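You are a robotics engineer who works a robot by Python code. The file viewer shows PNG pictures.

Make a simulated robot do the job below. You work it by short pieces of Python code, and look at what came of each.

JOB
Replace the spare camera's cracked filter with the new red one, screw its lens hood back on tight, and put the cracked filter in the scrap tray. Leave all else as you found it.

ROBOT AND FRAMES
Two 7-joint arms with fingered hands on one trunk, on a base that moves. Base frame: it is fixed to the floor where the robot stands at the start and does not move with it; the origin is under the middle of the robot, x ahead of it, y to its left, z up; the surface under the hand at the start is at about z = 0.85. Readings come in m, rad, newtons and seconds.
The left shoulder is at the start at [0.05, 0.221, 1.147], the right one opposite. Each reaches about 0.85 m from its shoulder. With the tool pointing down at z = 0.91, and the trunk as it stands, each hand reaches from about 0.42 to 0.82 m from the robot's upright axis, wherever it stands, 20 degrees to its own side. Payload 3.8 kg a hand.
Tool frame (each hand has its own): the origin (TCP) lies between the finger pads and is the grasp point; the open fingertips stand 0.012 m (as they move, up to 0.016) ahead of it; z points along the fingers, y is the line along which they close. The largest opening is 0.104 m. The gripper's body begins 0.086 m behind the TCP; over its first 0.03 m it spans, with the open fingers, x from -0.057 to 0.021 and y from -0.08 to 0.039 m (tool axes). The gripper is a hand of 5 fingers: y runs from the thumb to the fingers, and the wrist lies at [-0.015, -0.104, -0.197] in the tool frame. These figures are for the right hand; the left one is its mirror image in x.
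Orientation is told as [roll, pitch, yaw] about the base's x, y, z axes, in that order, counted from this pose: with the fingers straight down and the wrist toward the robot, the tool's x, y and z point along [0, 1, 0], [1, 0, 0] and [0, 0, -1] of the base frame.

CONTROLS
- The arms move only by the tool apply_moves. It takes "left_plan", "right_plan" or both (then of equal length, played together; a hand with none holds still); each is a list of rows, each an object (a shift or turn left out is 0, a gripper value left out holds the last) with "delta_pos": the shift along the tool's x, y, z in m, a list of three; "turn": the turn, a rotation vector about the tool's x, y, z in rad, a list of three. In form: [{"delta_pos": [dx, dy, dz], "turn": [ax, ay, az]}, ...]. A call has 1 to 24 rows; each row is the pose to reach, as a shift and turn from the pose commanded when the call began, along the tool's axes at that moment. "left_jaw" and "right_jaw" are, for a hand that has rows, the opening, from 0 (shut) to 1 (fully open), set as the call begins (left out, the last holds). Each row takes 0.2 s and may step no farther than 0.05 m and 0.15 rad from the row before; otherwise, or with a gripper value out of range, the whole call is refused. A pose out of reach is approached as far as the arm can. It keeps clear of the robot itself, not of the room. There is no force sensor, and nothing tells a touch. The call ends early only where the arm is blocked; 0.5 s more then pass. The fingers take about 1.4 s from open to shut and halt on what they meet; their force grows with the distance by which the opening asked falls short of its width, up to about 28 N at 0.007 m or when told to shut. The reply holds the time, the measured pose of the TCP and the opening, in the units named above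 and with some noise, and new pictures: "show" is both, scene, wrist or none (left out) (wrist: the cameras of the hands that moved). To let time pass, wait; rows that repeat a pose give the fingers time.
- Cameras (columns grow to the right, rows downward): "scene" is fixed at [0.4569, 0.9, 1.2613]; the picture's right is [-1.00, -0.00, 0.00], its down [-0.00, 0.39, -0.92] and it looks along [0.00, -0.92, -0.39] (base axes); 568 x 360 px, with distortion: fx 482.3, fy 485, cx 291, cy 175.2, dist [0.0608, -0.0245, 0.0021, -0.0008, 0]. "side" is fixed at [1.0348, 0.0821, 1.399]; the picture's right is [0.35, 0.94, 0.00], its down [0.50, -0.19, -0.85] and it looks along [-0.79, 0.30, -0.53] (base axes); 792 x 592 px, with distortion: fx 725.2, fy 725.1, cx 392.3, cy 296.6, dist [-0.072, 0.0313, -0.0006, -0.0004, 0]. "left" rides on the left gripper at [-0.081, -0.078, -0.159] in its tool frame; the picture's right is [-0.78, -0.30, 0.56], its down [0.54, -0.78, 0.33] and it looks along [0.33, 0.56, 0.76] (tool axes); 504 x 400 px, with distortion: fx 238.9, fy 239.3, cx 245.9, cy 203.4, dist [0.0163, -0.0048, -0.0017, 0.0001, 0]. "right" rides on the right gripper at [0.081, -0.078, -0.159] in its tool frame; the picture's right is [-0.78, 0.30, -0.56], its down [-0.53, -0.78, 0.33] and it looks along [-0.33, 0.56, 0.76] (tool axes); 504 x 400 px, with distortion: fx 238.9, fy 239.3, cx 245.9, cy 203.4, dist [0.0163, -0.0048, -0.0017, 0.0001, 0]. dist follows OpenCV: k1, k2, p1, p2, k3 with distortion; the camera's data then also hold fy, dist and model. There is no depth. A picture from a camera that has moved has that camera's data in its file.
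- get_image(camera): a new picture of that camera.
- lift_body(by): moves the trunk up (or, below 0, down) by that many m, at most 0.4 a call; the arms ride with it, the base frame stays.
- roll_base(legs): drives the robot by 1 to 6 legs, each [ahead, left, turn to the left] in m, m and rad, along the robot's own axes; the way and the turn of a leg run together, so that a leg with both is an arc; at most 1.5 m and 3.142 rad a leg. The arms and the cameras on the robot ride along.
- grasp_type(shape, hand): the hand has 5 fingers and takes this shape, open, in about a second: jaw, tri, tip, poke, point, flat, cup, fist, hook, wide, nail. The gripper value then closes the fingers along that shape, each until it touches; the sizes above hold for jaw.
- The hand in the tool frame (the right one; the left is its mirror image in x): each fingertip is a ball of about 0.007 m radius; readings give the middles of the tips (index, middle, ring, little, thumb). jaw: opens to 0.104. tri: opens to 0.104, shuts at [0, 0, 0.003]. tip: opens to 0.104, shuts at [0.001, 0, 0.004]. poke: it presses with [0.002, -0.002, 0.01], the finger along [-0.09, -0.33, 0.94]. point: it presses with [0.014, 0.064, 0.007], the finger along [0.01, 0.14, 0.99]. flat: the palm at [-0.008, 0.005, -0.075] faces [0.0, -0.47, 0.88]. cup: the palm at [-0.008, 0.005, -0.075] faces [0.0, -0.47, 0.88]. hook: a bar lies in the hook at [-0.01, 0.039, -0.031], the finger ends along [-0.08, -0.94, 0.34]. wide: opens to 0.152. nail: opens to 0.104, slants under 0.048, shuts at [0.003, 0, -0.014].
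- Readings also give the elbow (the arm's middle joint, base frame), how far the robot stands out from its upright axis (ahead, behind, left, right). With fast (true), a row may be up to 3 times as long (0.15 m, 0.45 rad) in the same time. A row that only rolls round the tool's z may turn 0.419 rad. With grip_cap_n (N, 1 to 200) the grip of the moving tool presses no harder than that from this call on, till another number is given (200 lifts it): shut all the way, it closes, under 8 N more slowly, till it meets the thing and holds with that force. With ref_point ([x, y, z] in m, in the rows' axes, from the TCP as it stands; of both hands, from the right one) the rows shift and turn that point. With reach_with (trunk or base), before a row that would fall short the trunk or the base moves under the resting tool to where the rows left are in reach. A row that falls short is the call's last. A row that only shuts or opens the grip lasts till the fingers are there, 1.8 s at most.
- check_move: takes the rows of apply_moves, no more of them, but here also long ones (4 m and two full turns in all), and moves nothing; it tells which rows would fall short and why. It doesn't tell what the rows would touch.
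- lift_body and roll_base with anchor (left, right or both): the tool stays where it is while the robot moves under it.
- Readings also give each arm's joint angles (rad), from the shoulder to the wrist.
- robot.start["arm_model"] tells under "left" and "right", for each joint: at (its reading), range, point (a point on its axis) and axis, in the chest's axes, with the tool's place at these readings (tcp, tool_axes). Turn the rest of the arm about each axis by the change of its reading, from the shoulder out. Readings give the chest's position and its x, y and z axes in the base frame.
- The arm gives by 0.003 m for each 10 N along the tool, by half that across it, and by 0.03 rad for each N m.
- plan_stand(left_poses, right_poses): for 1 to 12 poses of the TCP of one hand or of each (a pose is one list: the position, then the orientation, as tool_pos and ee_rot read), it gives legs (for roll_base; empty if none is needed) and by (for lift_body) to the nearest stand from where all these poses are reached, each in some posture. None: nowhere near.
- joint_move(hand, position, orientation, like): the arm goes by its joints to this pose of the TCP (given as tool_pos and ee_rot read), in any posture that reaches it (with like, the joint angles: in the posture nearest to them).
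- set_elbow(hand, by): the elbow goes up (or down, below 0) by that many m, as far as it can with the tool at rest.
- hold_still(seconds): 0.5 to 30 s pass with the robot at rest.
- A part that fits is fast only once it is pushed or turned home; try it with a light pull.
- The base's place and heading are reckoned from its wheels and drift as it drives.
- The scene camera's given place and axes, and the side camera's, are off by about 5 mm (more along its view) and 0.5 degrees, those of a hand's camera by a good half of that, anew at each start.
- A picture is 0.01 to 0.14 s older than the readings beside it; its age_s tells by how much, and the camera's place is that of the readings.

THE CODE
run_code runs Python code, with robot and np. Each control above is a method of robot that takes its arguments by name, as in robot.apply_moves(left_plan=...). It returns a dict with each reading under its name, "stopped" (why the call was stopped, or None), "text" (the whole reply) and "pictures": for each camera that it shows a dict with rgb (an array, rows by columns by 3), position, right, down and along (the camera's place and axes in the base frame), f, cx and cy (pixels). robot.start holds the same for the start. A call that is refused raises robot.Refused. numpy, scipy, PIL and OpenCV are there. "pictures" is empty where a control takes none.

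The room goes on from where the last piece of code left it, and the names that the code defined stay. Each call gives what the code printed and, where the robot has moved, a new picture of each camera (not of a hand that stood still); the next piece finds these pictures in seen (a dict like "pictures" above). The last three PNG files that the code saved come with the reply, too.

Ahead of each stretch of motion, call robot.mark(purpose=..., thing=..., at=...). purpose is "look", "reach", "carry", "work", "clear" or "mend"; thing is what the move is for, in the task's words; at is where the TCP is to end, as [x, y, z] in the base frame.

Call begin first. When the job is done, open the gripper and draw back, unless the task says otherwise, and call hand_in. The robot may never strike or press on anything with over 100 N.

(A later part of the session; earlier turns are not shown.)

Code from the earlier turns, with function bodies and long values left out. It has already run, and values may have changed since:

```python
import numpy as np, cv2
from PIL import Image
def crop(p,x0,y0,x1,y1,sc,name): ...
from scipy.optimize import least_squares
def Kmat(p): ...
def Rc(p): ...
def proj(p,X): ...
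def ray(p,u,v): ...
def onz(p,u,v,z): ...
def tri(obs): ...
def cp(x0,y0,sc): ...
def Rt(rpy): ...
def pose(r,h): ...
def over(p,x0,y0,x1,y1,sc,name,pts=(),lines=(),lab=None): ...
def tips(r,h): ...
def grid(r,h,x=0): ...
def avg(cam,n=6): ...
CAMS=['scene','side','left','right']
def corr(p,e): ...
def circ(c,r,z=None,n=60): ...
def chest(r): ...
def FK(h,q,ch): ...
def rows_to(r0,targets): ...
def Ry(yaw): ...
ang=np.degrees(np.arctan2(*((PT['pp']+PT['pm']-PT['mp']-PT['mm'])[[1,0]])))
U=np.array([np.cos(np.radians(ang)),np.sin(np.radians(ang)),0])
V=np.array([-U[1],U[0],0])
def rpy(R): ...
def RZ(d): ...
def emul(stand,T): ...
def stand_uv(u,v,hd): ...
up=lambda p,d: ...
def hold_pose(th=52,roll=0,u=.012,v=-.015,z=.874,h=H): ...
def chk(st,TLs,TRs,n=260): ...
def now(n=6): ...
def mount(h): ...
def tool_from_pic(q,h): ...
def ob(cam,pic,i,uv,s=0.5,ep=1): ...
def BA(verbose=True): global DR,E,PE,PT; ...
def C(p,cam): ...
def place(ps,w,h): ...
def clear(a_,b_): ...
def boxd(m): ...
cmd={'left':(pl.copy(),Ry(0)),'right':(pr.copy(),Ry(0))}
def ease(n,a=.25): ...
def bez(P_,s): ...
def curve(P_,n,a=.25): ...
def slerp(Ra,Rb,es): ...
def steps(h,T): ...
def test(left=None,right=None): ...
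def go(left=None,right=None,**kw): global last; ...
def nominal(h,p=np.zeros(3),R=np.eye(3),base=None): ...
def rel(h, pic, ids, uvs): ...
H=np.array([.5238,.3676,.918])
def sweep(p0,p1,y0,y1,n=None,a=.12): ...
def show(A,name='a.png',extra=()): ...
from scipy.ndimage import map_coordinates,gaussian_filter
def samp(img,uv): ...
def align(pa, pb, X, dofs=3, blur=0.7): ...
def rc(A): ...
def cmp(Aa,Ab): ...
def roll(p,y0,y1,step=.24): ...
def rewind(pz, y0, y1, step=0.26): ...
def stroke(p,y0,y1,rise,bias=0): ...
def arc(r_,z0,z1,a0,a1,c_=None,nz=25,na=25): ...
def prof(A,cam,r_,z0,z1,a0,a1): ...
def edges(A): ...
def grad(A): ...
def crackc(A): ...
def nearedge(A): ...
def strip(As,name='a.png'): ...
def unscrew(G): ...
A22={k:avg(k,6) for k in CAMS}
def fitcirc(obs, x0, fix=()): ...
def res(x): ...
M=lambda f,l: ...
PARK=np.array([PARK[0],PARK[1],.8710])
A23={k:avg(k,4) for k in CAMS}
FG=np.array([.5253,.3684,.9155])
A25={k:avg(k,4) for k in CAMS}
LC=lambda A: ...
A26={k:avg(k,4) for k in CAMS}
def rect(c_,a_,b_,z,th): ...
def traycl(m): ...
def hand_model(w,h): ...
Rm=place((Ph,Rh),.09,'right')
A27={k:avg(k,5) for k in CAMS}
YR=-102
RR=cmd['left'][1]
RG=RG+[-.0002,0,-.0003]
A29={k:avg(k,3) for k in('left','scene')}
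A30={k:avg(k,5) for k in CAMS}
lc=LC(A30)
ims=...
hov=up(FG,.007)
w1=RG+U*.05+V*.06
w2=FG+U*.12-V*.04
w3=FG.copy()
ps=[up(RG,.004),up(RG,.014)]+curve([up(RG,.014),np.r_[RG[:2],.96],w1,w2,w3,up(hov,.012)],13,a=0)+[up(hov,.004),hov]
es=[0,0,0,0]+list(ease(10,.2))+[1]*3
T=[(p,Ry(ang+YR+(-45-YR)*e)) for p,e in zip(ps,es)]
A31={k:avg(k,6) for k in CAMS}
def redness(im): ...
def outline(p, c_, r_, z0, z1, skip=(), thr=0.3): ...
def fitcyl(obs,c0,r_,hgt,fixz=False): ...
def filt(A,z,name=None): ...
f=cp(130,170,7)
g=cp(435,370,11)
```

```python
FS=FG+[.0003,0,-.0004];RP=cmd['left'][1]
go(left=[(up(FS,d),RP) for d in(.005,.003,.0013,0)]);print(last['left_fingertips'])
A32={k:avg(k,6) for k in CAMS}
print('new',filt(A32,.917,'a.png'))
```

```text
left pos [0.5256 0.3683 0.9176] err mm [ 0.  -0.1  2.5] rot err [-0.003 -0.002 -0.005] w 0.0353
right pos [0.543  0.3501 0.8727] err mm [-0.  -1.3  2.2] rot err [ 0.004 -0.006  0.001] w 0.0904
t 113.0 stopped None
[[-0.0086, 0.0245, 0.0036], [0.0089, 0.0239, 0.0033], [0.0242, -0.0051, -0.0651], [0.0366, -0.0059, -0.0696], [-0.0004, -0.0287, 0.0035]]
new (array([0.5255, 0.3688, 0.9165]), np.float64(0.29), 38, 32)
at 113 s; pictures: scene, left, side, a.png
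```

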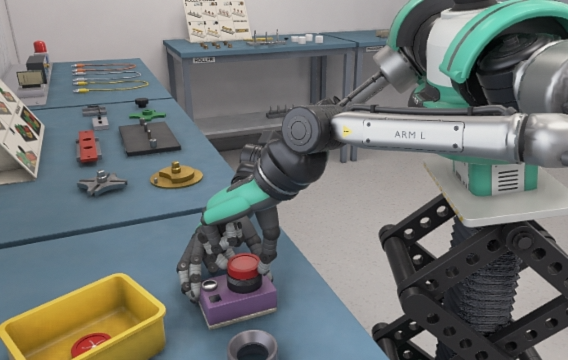

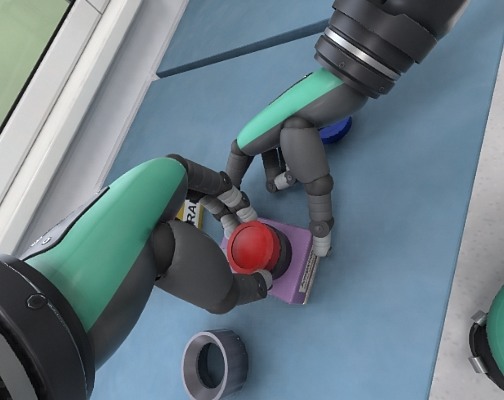

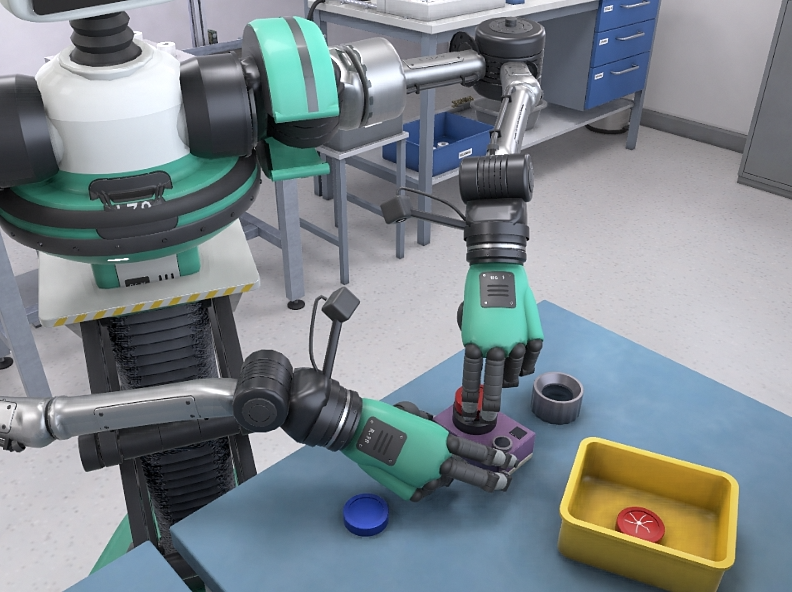

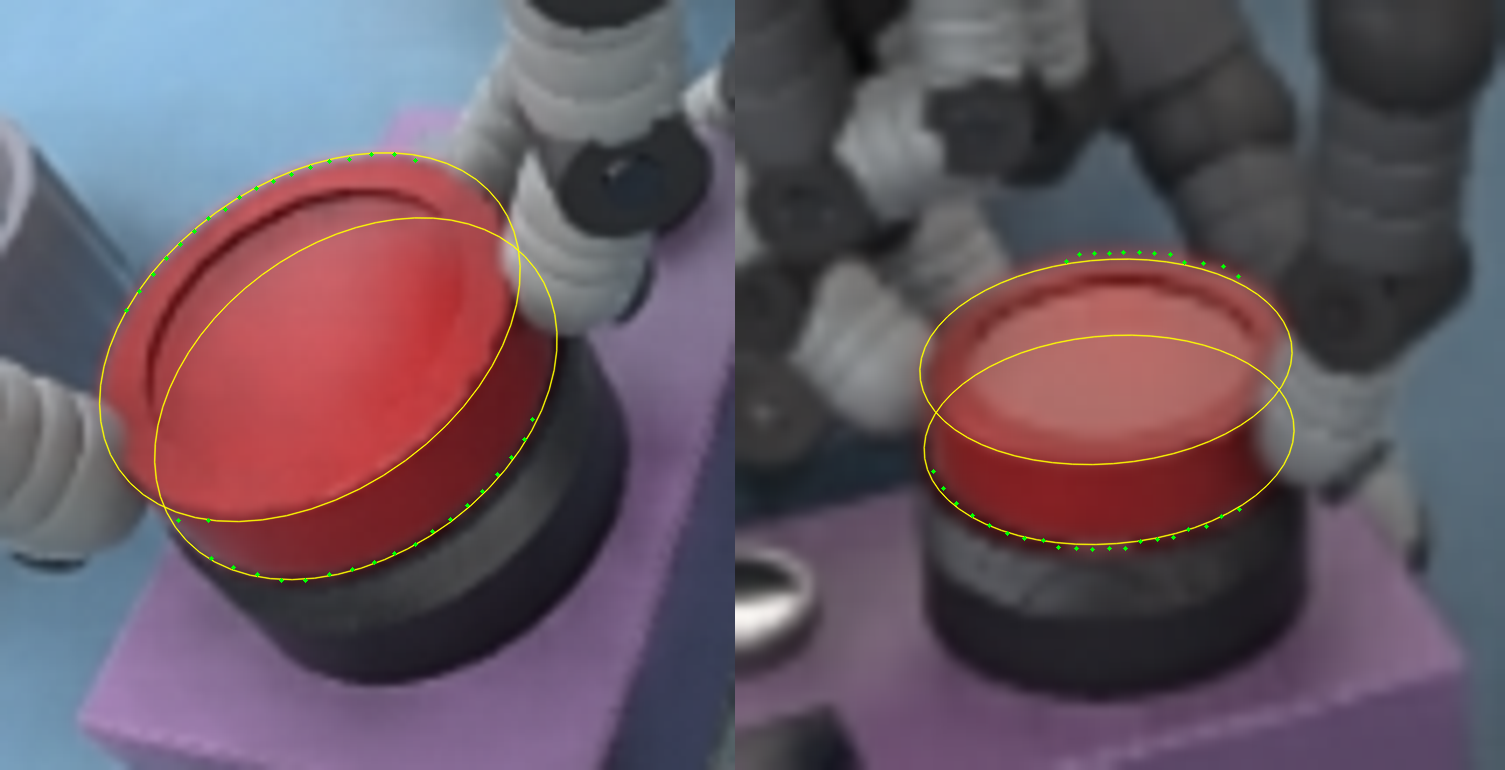

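```python
robot.mark(purpose="clear",thing="new red filter",at=up(FS,.03).round(3).tolist())
go(left=[cmd['left']],left_jaw=0.68)
ps=[up(FS,.006),up(FS,.016)]+curve([up(FS,.016),np.r_[FS[:2],.975],np.r_[PARK[:2],.97],up(PARK,.024)],8,a=0)+[up(PARK,.011),up(PARK,.003),PARK]
print([(round((p-H)@V,3),round(p[2],3)) for p in ps])
T=[(p,RP) for p in ps];test(left=T)
robot.mark(purpose="reach",thing="lens hood",at=PARK.round(3).tolist())
go(left=T)
A33={k:avg(k,5) for k in CAMS}
print('new',filt(A33,.917,'a.png'))
Image.fromarray(np.hstack([over(A['left'],190,180,310,310,6,None) for A in(A23,A33)])).save('b.png')
```

```text
left pos [0.5256 0.3684 0.9174] err mm [0.  0.  2.3] rot err [-0.003 -0.002 -0.005] w 0.0724
right pos [0.5429 0.3501 0.8729] err mm [-0.1 -1.3  2.4] rot err [ 0.003 -0.005  0.001] w 0.0904
t 114.7 stopped None
[(np.float64(0.0), np.float64(0.921)), (np.float64(0.0), np.float64(0.931)), (np.float64(0.009), np.float64(0.949)), (np.float64(0.027), np.float64(0.957)), (np.float64(0.048), np.float64(0.959)), (np.float64(0.067), np.float64(0.955)), (np.float64(0.086), np.float64(0.947)), (np.float64(0.102), np.float64(0.934)), (np.float64(0.112), np.float64(0.916)), (np.float64(0.115), np.float64(0.895)), (np.float64(0.115), np.float64(0.882)), (np.float64(0.115), np.float64(0.874)), (np.float64(0.115), np.float64(0.871))]
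[(np.float64(0.021), 0.0)] every row is in reach
left pos [0.5057 0.4853 0.8727] err mm [0.1 0.3 1.7] rot err [-0.003 -0.002 -0.005] w 0.0724
right pos [0.5429 0.3501 0.8729] err mm [-0.1 -1.3  2.4] rot err [ 0.005 -0.005  0.001] w 0.0904
t 117.8 stopped None
new (array([0.5256, 0.3686, 0.9163]), np.float64(0.22), 38, 28)
at 118 s; pictures: scene, left, side, a.png, b.png
```

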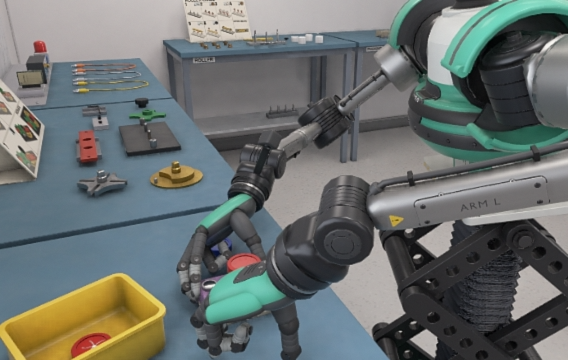

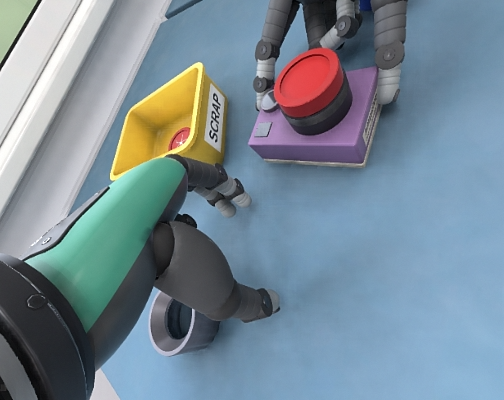

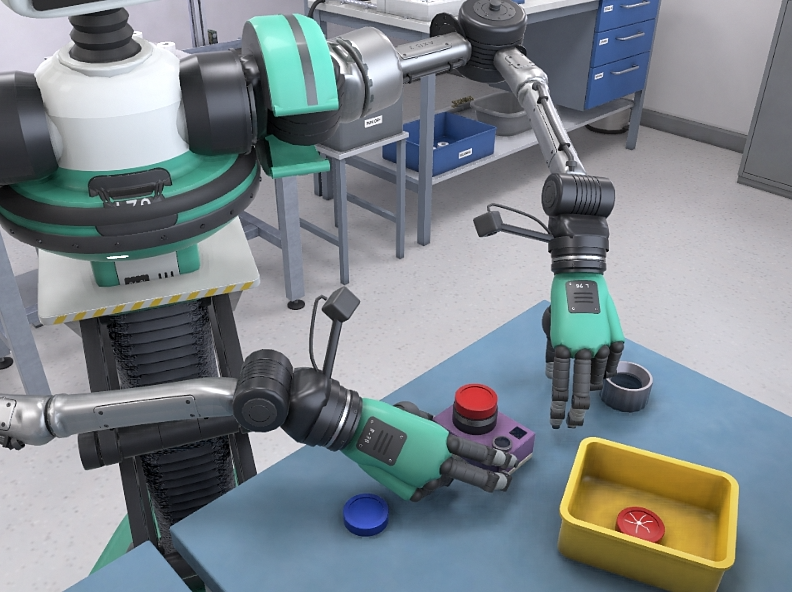

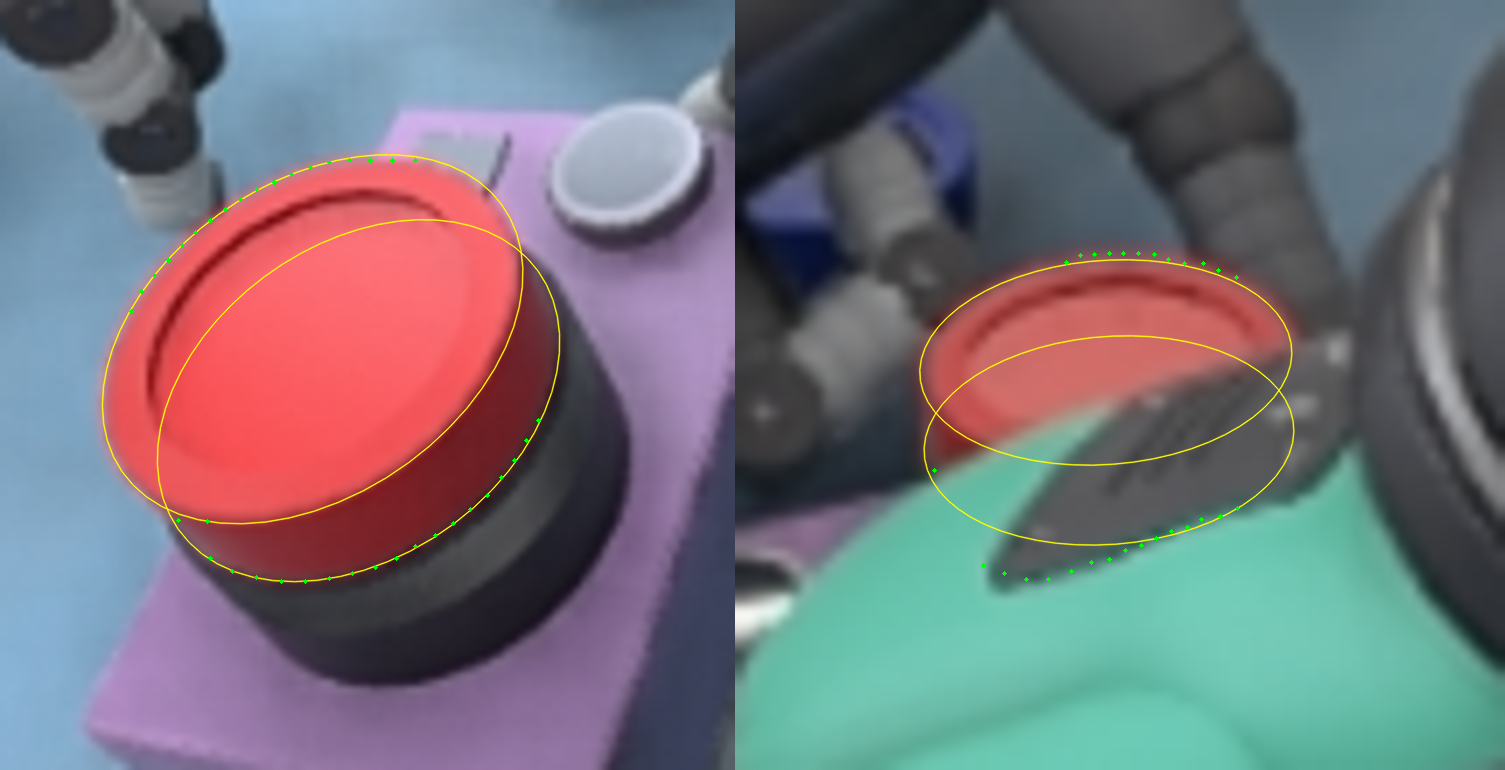

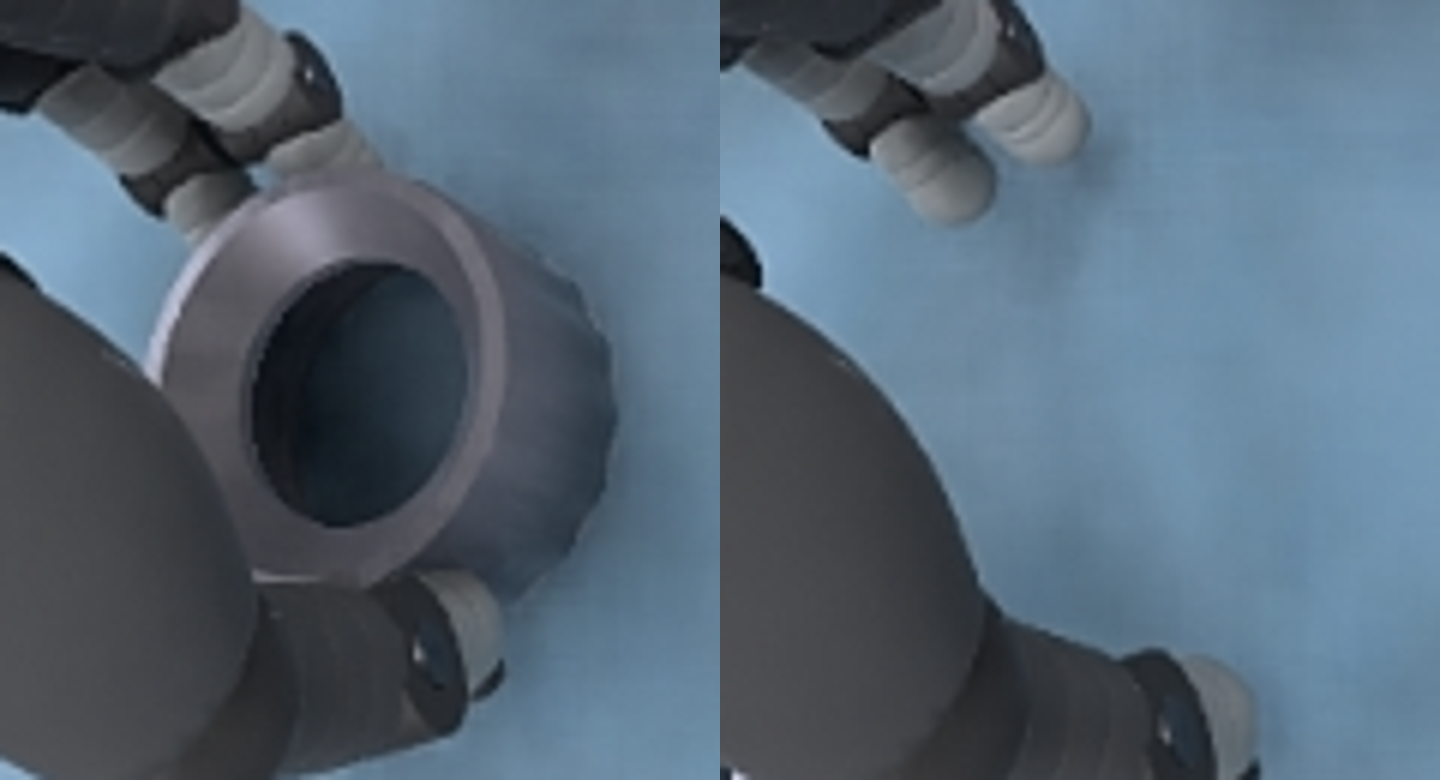

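```python
lc=LC(A33);SD=C(A33['side'],'side')
over(SD,585,345,675,425,11,'a.png')
over(lc,135,270,240,370,9,'b.png')
Image.fromarray(np.hstack([over(C(A['side'],'side'),500,330,760,592,3,None) for A in(A32,A33)])).save('c.png')
print(last['text'])
```

```text
t: 117.8
left_tool_pos: [0.5057, 0.4853, 0.8727]
left_ee_rot: [-0.002, -0.003, -0.381]
left_grip_width: 0.0724
left_shape: tri
left_fingertips: [[-0.009, 0.0418, 0.0044], [0.008, 0.0419, 0.0046], [0.0244, -0.0071, -0.0551], [0.0369, -0.0082, -0.0621], [-0.0001, -0.0441, 0.0031]]
left_joint angles: [1.251, 1.906, -1.41, 2.11, 1.728, -0.613, -0.271]
left_elbow: [0.1049, 0.5729, 1.1738]
right_tool_pos: [0.5429, 0.3501, 0.8729]
right_ee_rot: [0.928, -0.024, 0.41]
right_grip_width: 0.0904
right_shape: tri
right_fingertips: [[0.0085, 0.0515, 0.0048], [-0.0088, 0.0533, 0.0046], [-0.0252, -0.0046, -0.0667], [-0.0373, -0.005, -0.0708], [0.0001, -0.0469, 0.0048]]
right_joint angles: [1.005, 0.098, -1.271, 1.524, -2.372, 0.616, -1.932]
right_elbow: [0.3927, -0.1477, 0.9527]
left joints allow a turn about the tool's z of: [2.967, -2.793]
trunk travel left (down, up): [-0.216, 0.241]
robot x, y, heading: [0.1104, 0.0716, -0.0]
stands out: [0.516, 0.381, 0.565, 0.353]
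chest position: [0.1246, 0.0707, 1.1452]
chest axes: [[0.9888, 0.0008, -0.1494], [-0.0008, 1.0, 0.0], [0.1494, 0.0001, 0.9888]]
at 118 s; pictures: a.png, b.png, c.png
```

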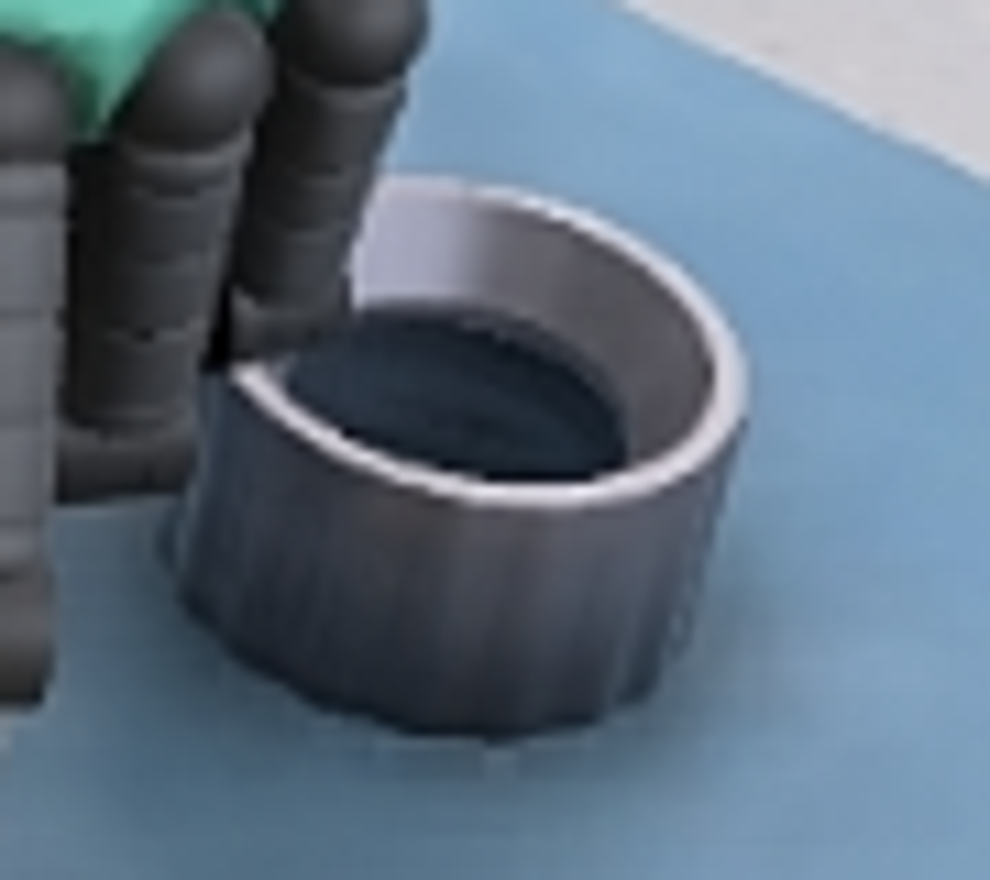

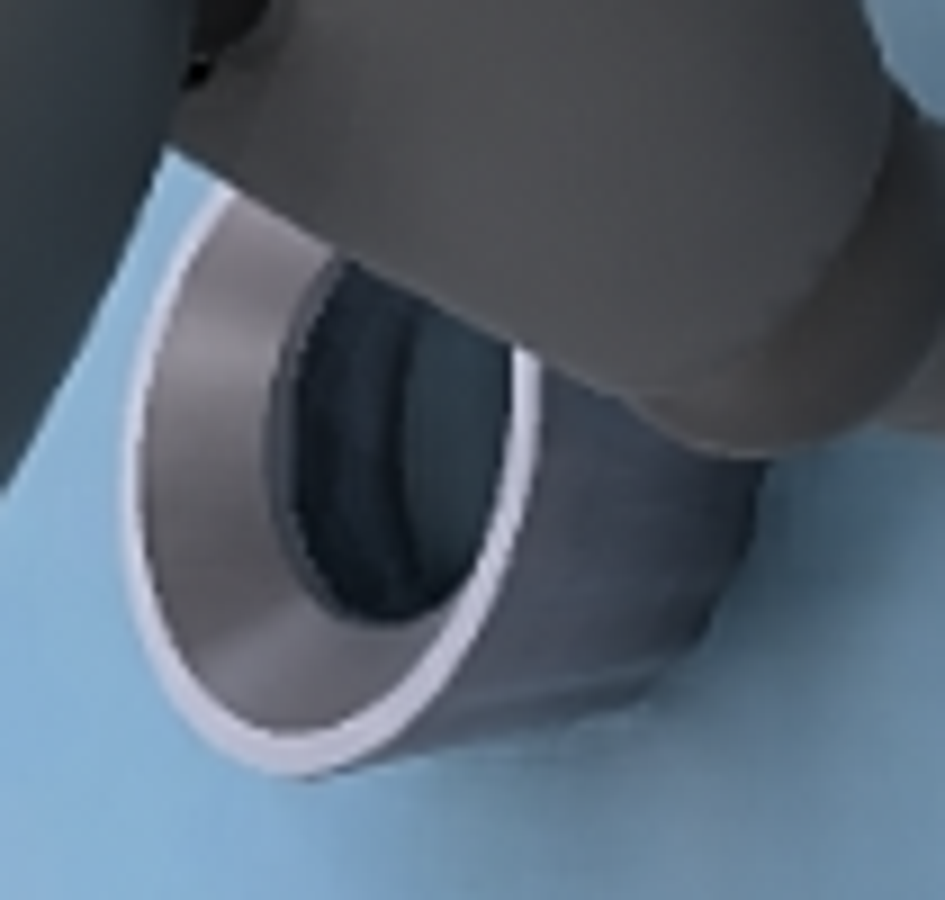

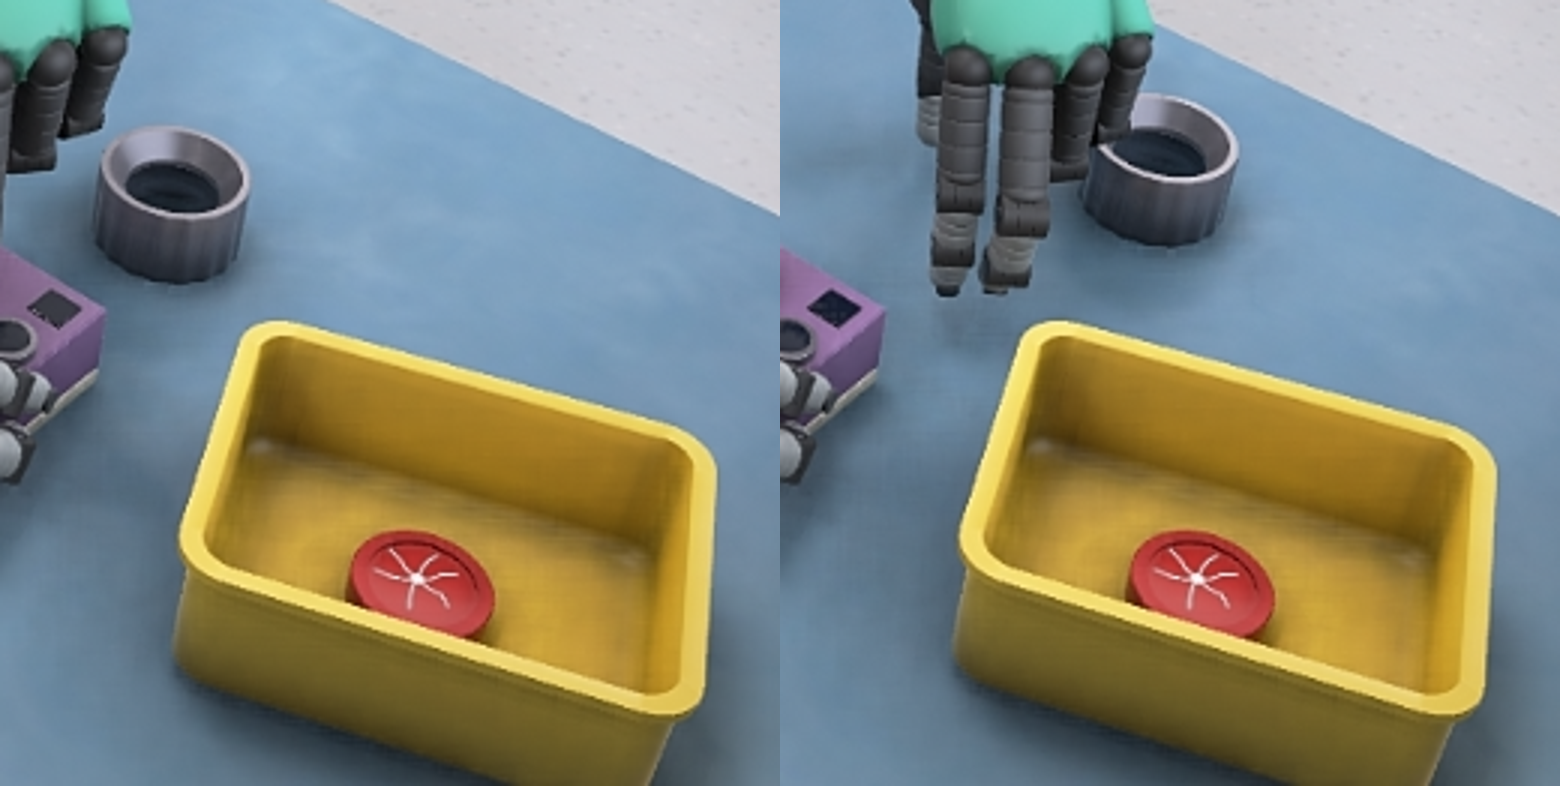

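```python
r_=robot.get_image(camera='side');print(r_['text'],r_['taken'])
A34={k:avg(k,5) for k in CAMS}
lc=LC(A34);SD=C(A34['side'],'side')
print(np.abs(A34['side']['rgb']-A33['side']['rgb'])[350:420,590:670].mean())
Image.fromarray(np.hstack([over(C(A['side'],'side'),545,330,695,440,5,None) for A in(A33,A34)])).save('a.png')
Image.fromarray(np.hstack([over(A['left'],110,250,260,400,5,None) for A in(A33,A34)])).save('b.png')
Image.fromarray(np.hstack([over(A['right'],20,100,220,300,4,None) for A in(A33,A34)])).save('c.png')
```

```text
taken 
0.40332142857142866
at 118 s; pictures: a.png, b.png, c.png
```

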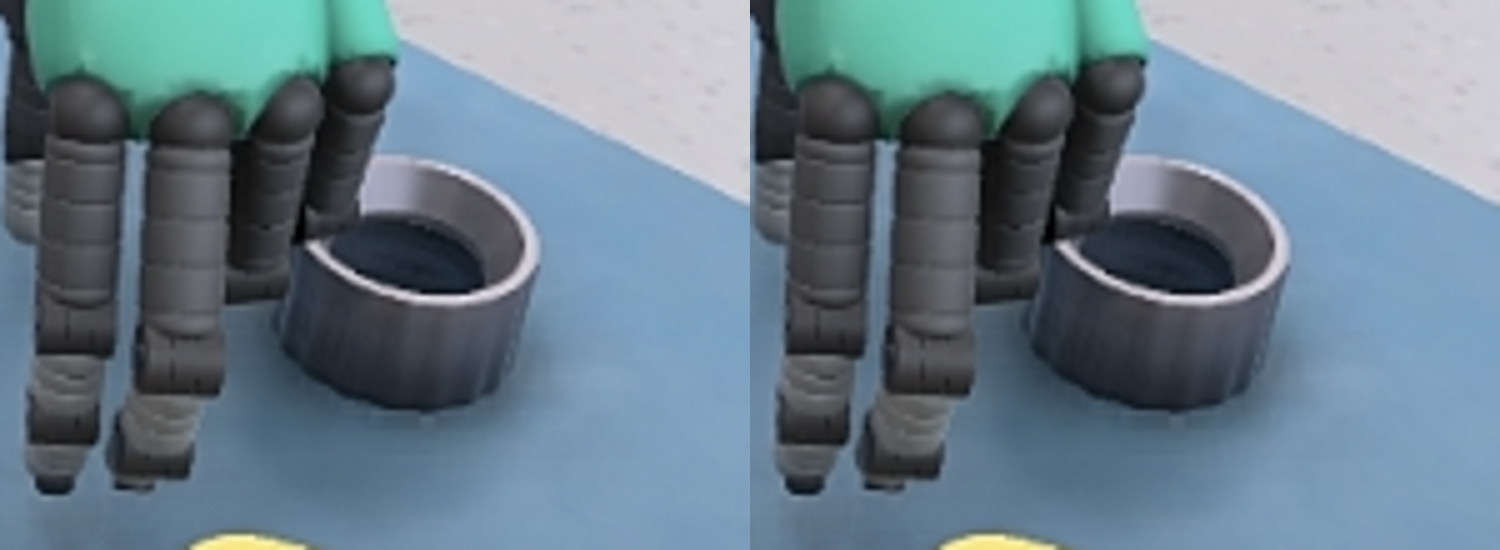

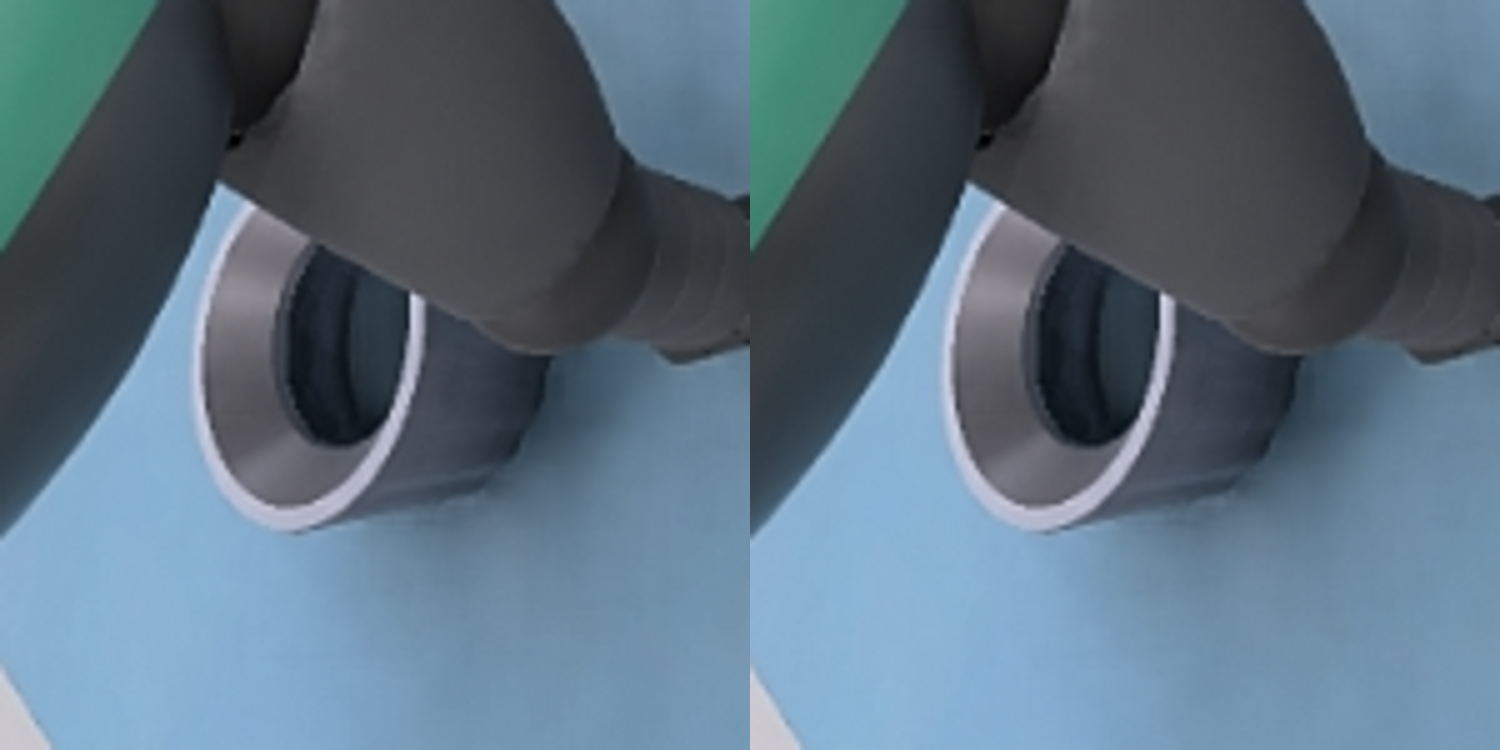

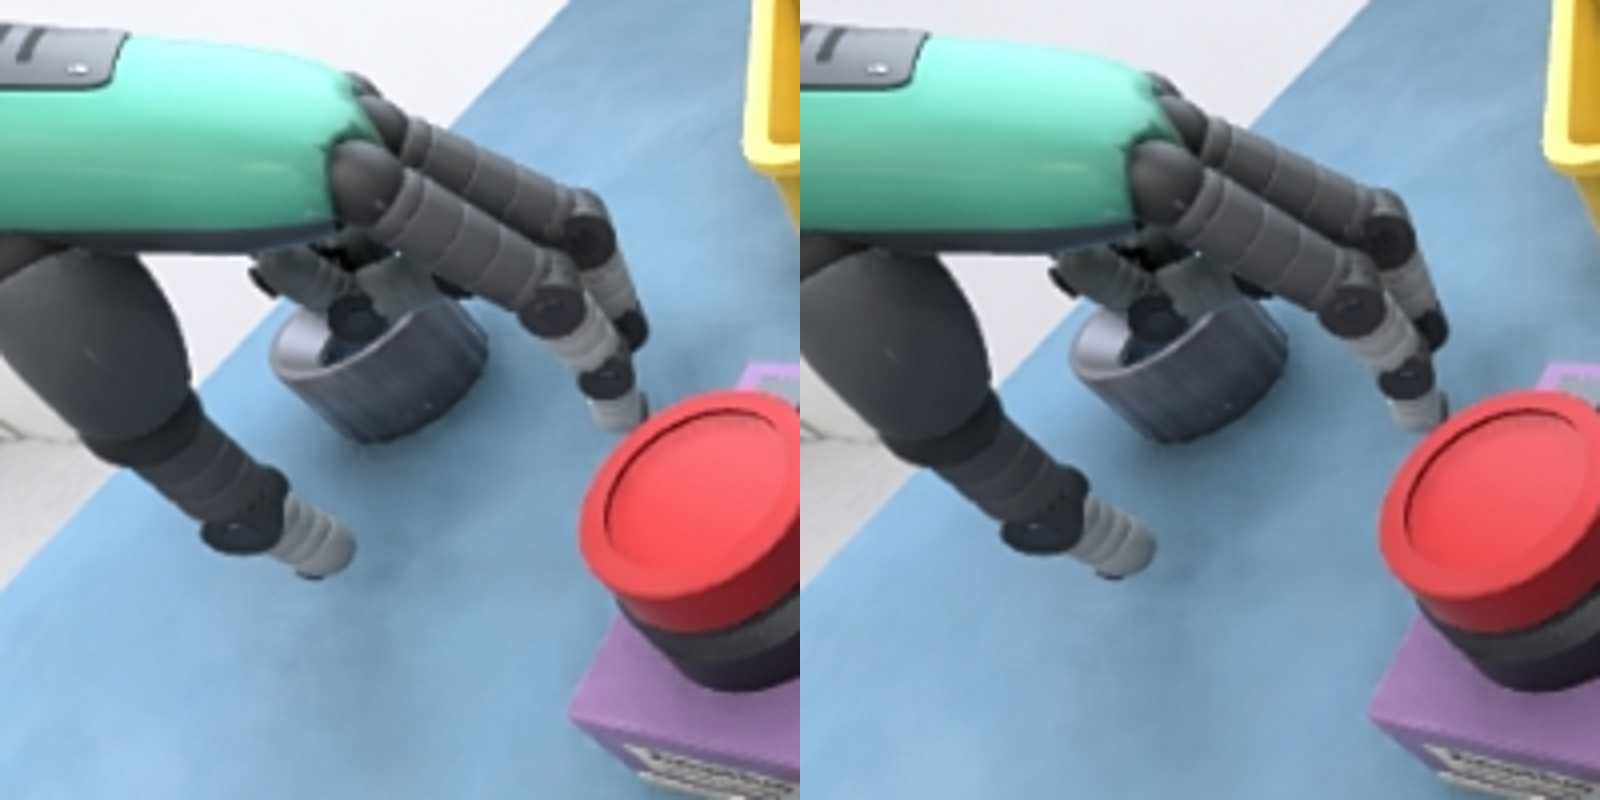

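```python
fa,fb=cp(585,345,11),cp(135,270,9);fc=cp(20,100,4)
top=[(SD,M(fa,[(400,178),(500,184),(620,228),(710,305),(748,390),(715,462),(630,500),(530,506),(420,487),(310,440),(240,382)])),(lc,M(fb,[(215,190),(150,320),(120,470),(140,630),(210,740),(300,776),(400,735),(490,610),(540,450),(541,370)])),(rc(A34),M(fc,[(272,358),(290,318),(300,381),(360,368),(410,332)]))]
x,e=fitcirc(top,[.49,.56,.882,.0275]);print('top',x,e)
xi,e=fitcirc([(SD,M(fa,[(370,305),(450,300),(530,320),(600,375),(630,440)])),(lc,M(fb,[(330,255),(280,350),(266,450),(285,550),(335,615),(400,628),(440,610)]))],[x[0],x[1],.873,.018]);print('lip',xi,e)
print('earlier: top, lip')
SDo=C(A32['side'],'side')
over(SDo,520,360,600,435,11,'b.png',lines=[circ([PARK[0],PARK[1],.882],.0275),circ([PARK[0],PARK[1],xi[2]],xi[3]),circ([PARK[0],PARK[1],.851],.028)])
Lh=[circ(x,.0275),circ(xi,xi[3]),circ(x,.028,.851)]
over(SD,585,345,675,425,11,'a.png',lines=Lh);over(lc,135,270,240,370,9,'c.png',lines=Lh)
```

```text
top [0.5154 0.5728 0.8801 0.0281] 0.78
lip [0.515  0.5719 0.8721 0.0182] 0.16
earlier: top, lip
at 118 s; pictures: b.png, a.png, c.png
```

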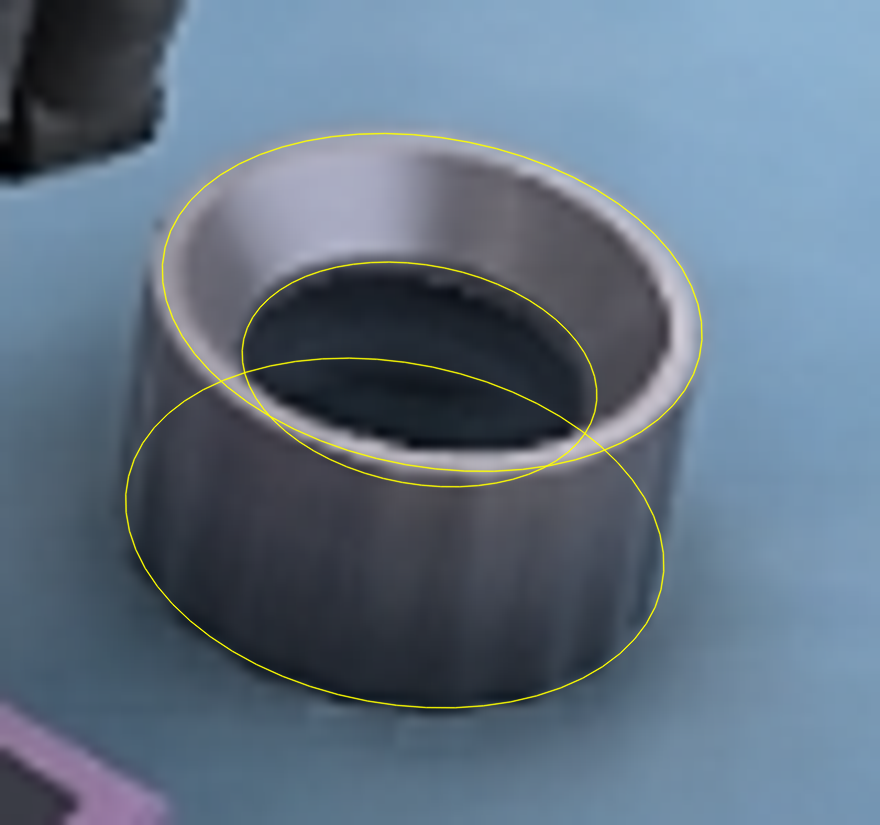

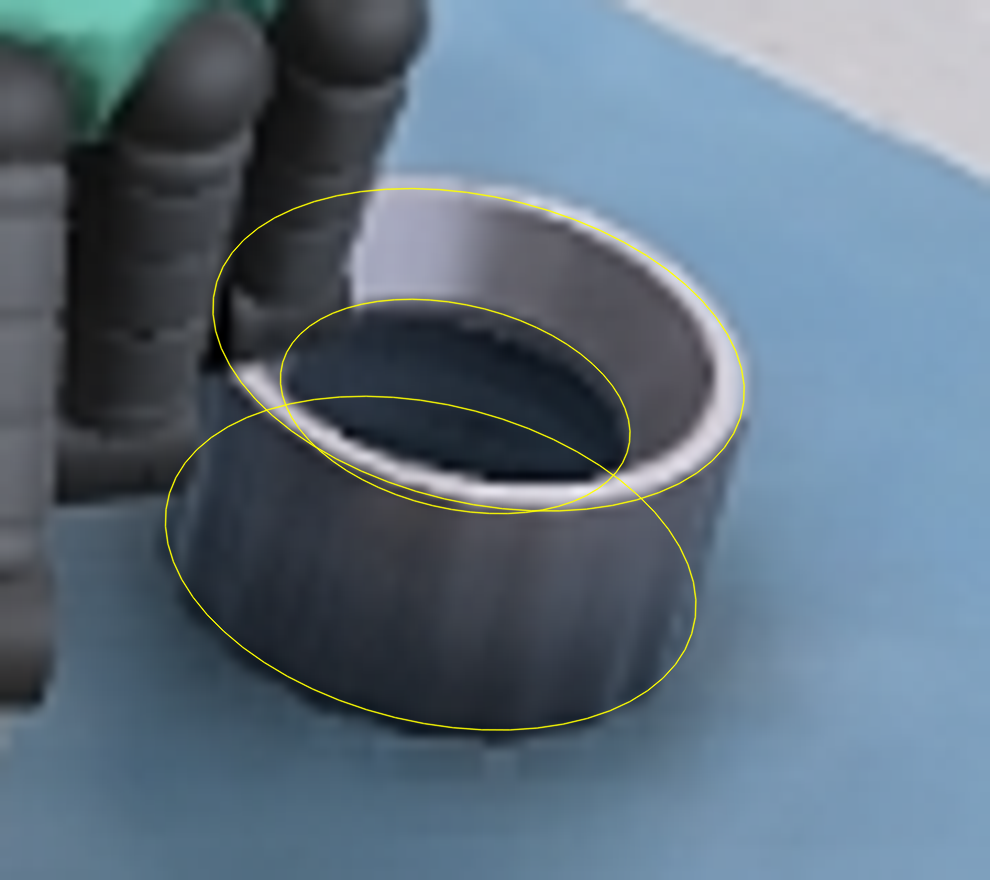

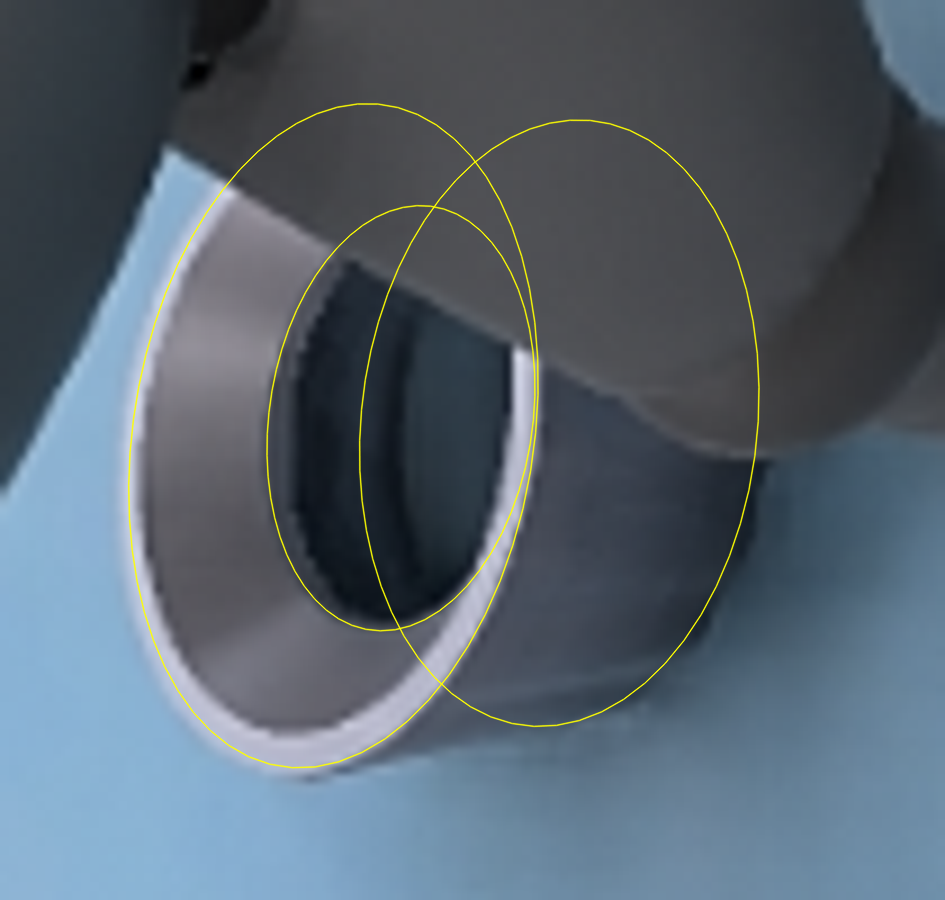

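```python
HP=np.array([.5154,.5724,.8710]);YH=-30
hv=up(HP,.042)
ps=curve([PARK,np.r_[PARK[:2],.93],np.r_[PARK[:2],.93],np.r_[HP[:2],.93],hv],11)
es=[0,0]+list(ease(9))
T=[(p,Ry(ang-45+(YH+45)*e)) for p,e in zip(ps,es)]
print([(round((p-H)@V,3),round(p[2],3)) for p in ps]);test(left=T)
robot.mark(purpose="mend",thing="lens hood (pushed aside)",at=HP.round(3).tolist())
go(left=T,left_jaw=0.82);print(last['left_joint angles'])
A35={k:avg(k,4) for k in CAMS};lc=LC(A35)
over(lc,190,160,350,330,6,'a.png',lines=[circ(HP,.028,.8815),circ(HP,.028,.851)])
```

```text
[(np.float64(0.115), np.float64(0.877)), (np.float64(0.115), np.float64(0.887)), (np.float64(0.116), np.float64(0.9)), (np.float64(0.12), np.float64(0.914)), (np.float64(0.131), np.float64(0.923)), (np.float64(0.143), np.float64(0.926)), (np.float64(0.156), np.float64(0.926)), (np.float64(0.169), np.float64(0.925)), (np.float64(0.181), np.float64(0.922)), (np.float64(0.189), np.float64(0.918)), (np.float64(0.191), np.float64(0.913))]
[(np.float64(0.015), 0.036)] every row is in reach
left pos [0.5154 0.5728 0.9154] err mm [0.  0.4 2.4] rot err [ 0.001 -0.001 -0.   ] w 0.0868
right pos [0.5431 0.3498 0.8728] err mm [ 0.1 -1.6  2.3] rot err [ 0.006 -0.007  0.001] w 0.0917
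t 120.5 stopped None
[1.276, 1.958, -1.318, 1.957, 1.761, -0.716, -0.157]
at 121 s; pictures: scene, left, side, a.png
```

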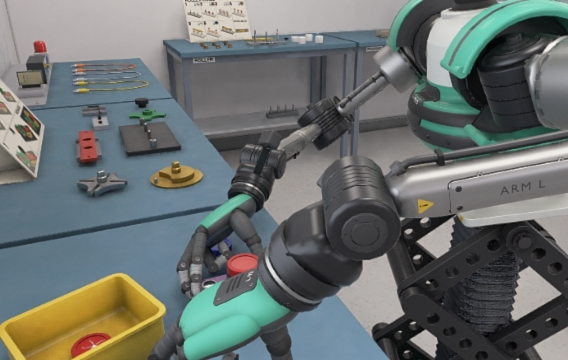

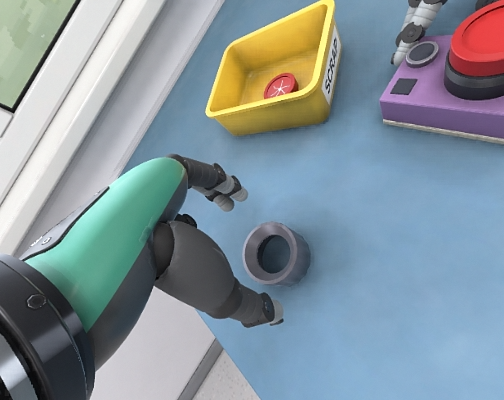

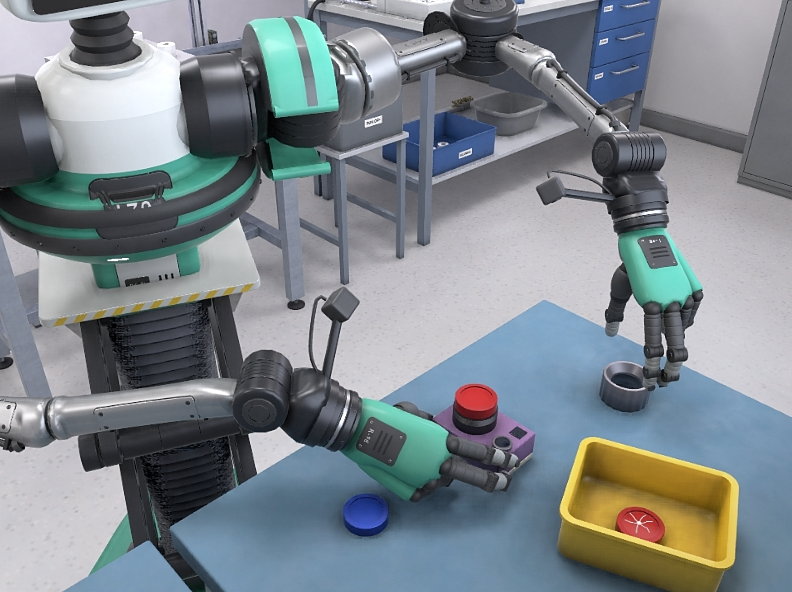

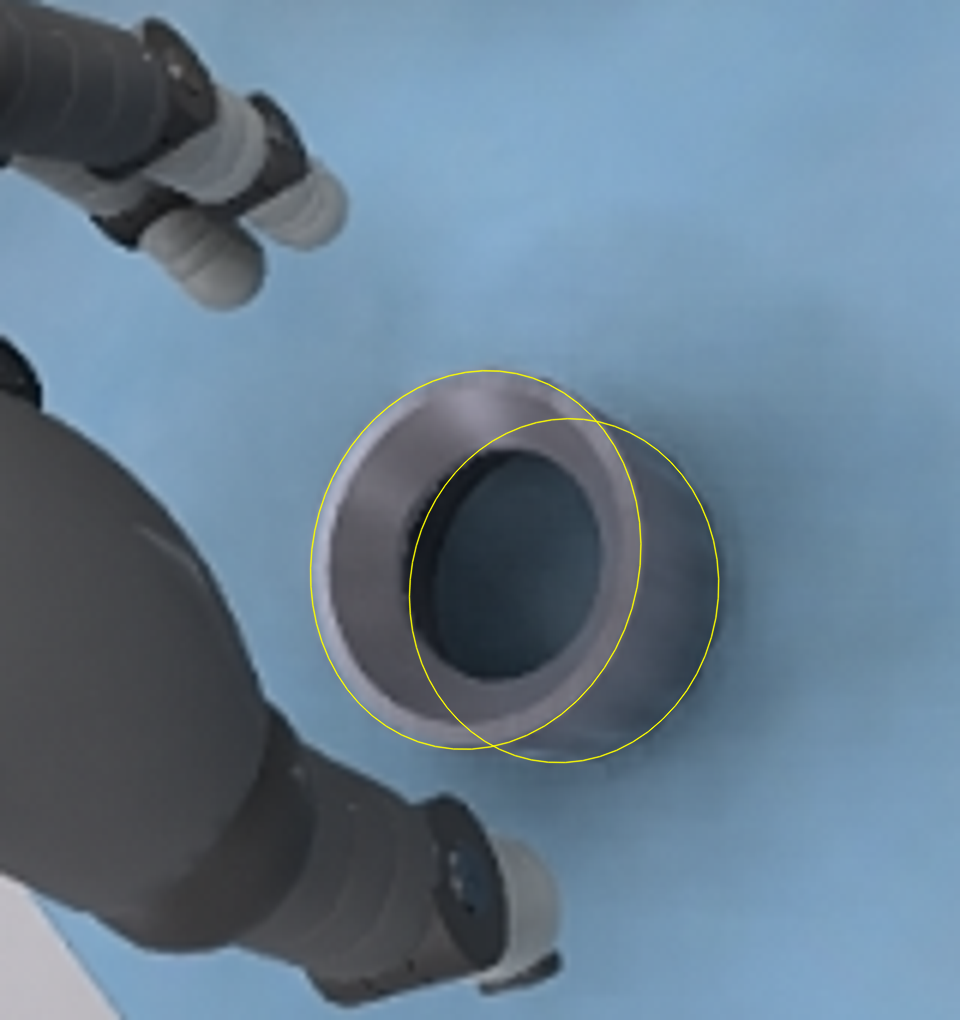

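```python
RH_=cmd['left'][1];HP2=HP+RH_[:,1]*.001
robot.mark(purpose="reach",thing="lens hood",at=HP2.round(3).tolist())
go(left=[(up(HP2,d),RH_) for d in(.034,.023,.012,.004,0)],left_jaw=0.74)
go(left=[cmd['left']],left_jaw=0.0,grip_cap_n=200);print(last['left_fingertips'])
A36={k:avg(k,5) for k in CAMS}
Image.fromarray(np.hstack([over(A['left'],200,185,305,300,5,None,lines=[]) for A in(A22,A23,A36)])).save('a.png')
```

```text
left pos [0.5166 0.5727 0.8729] err mm [0.2 0.4 1.9] rot err [ 0.001 -0.001 -0.   ] w 0.0797
right pos [0.543  0.35   0.8727] err mm [-0.  -1.4  2.2] rot err [ 0.004 -0.004  0.004] w 0.0905
t 122.0 stopped None
left pos [0.5166 0.5728 0.8727] err mm [0.2 0.5 1.7] rot err [ 0.001 -0.001 -0.   ] w 0.0544
right pos [0.543  0.3501 0.8727] err mm [-0.  -1.3  2.2] rot err [ 0.004 -0.007  0.002] w 0.0905
t 123.7 stopped None
[[-0.0092, 0.0286, 0.0034], [0.0082, 0.0311, 0.0045], [0.0244, -0.0071, -0.0551], [0.0359, -0.0084, -0.0611], [0.0005, -0.0406, 0.0036]]
at 124 s; pictures: scene, left, side, a.png
```

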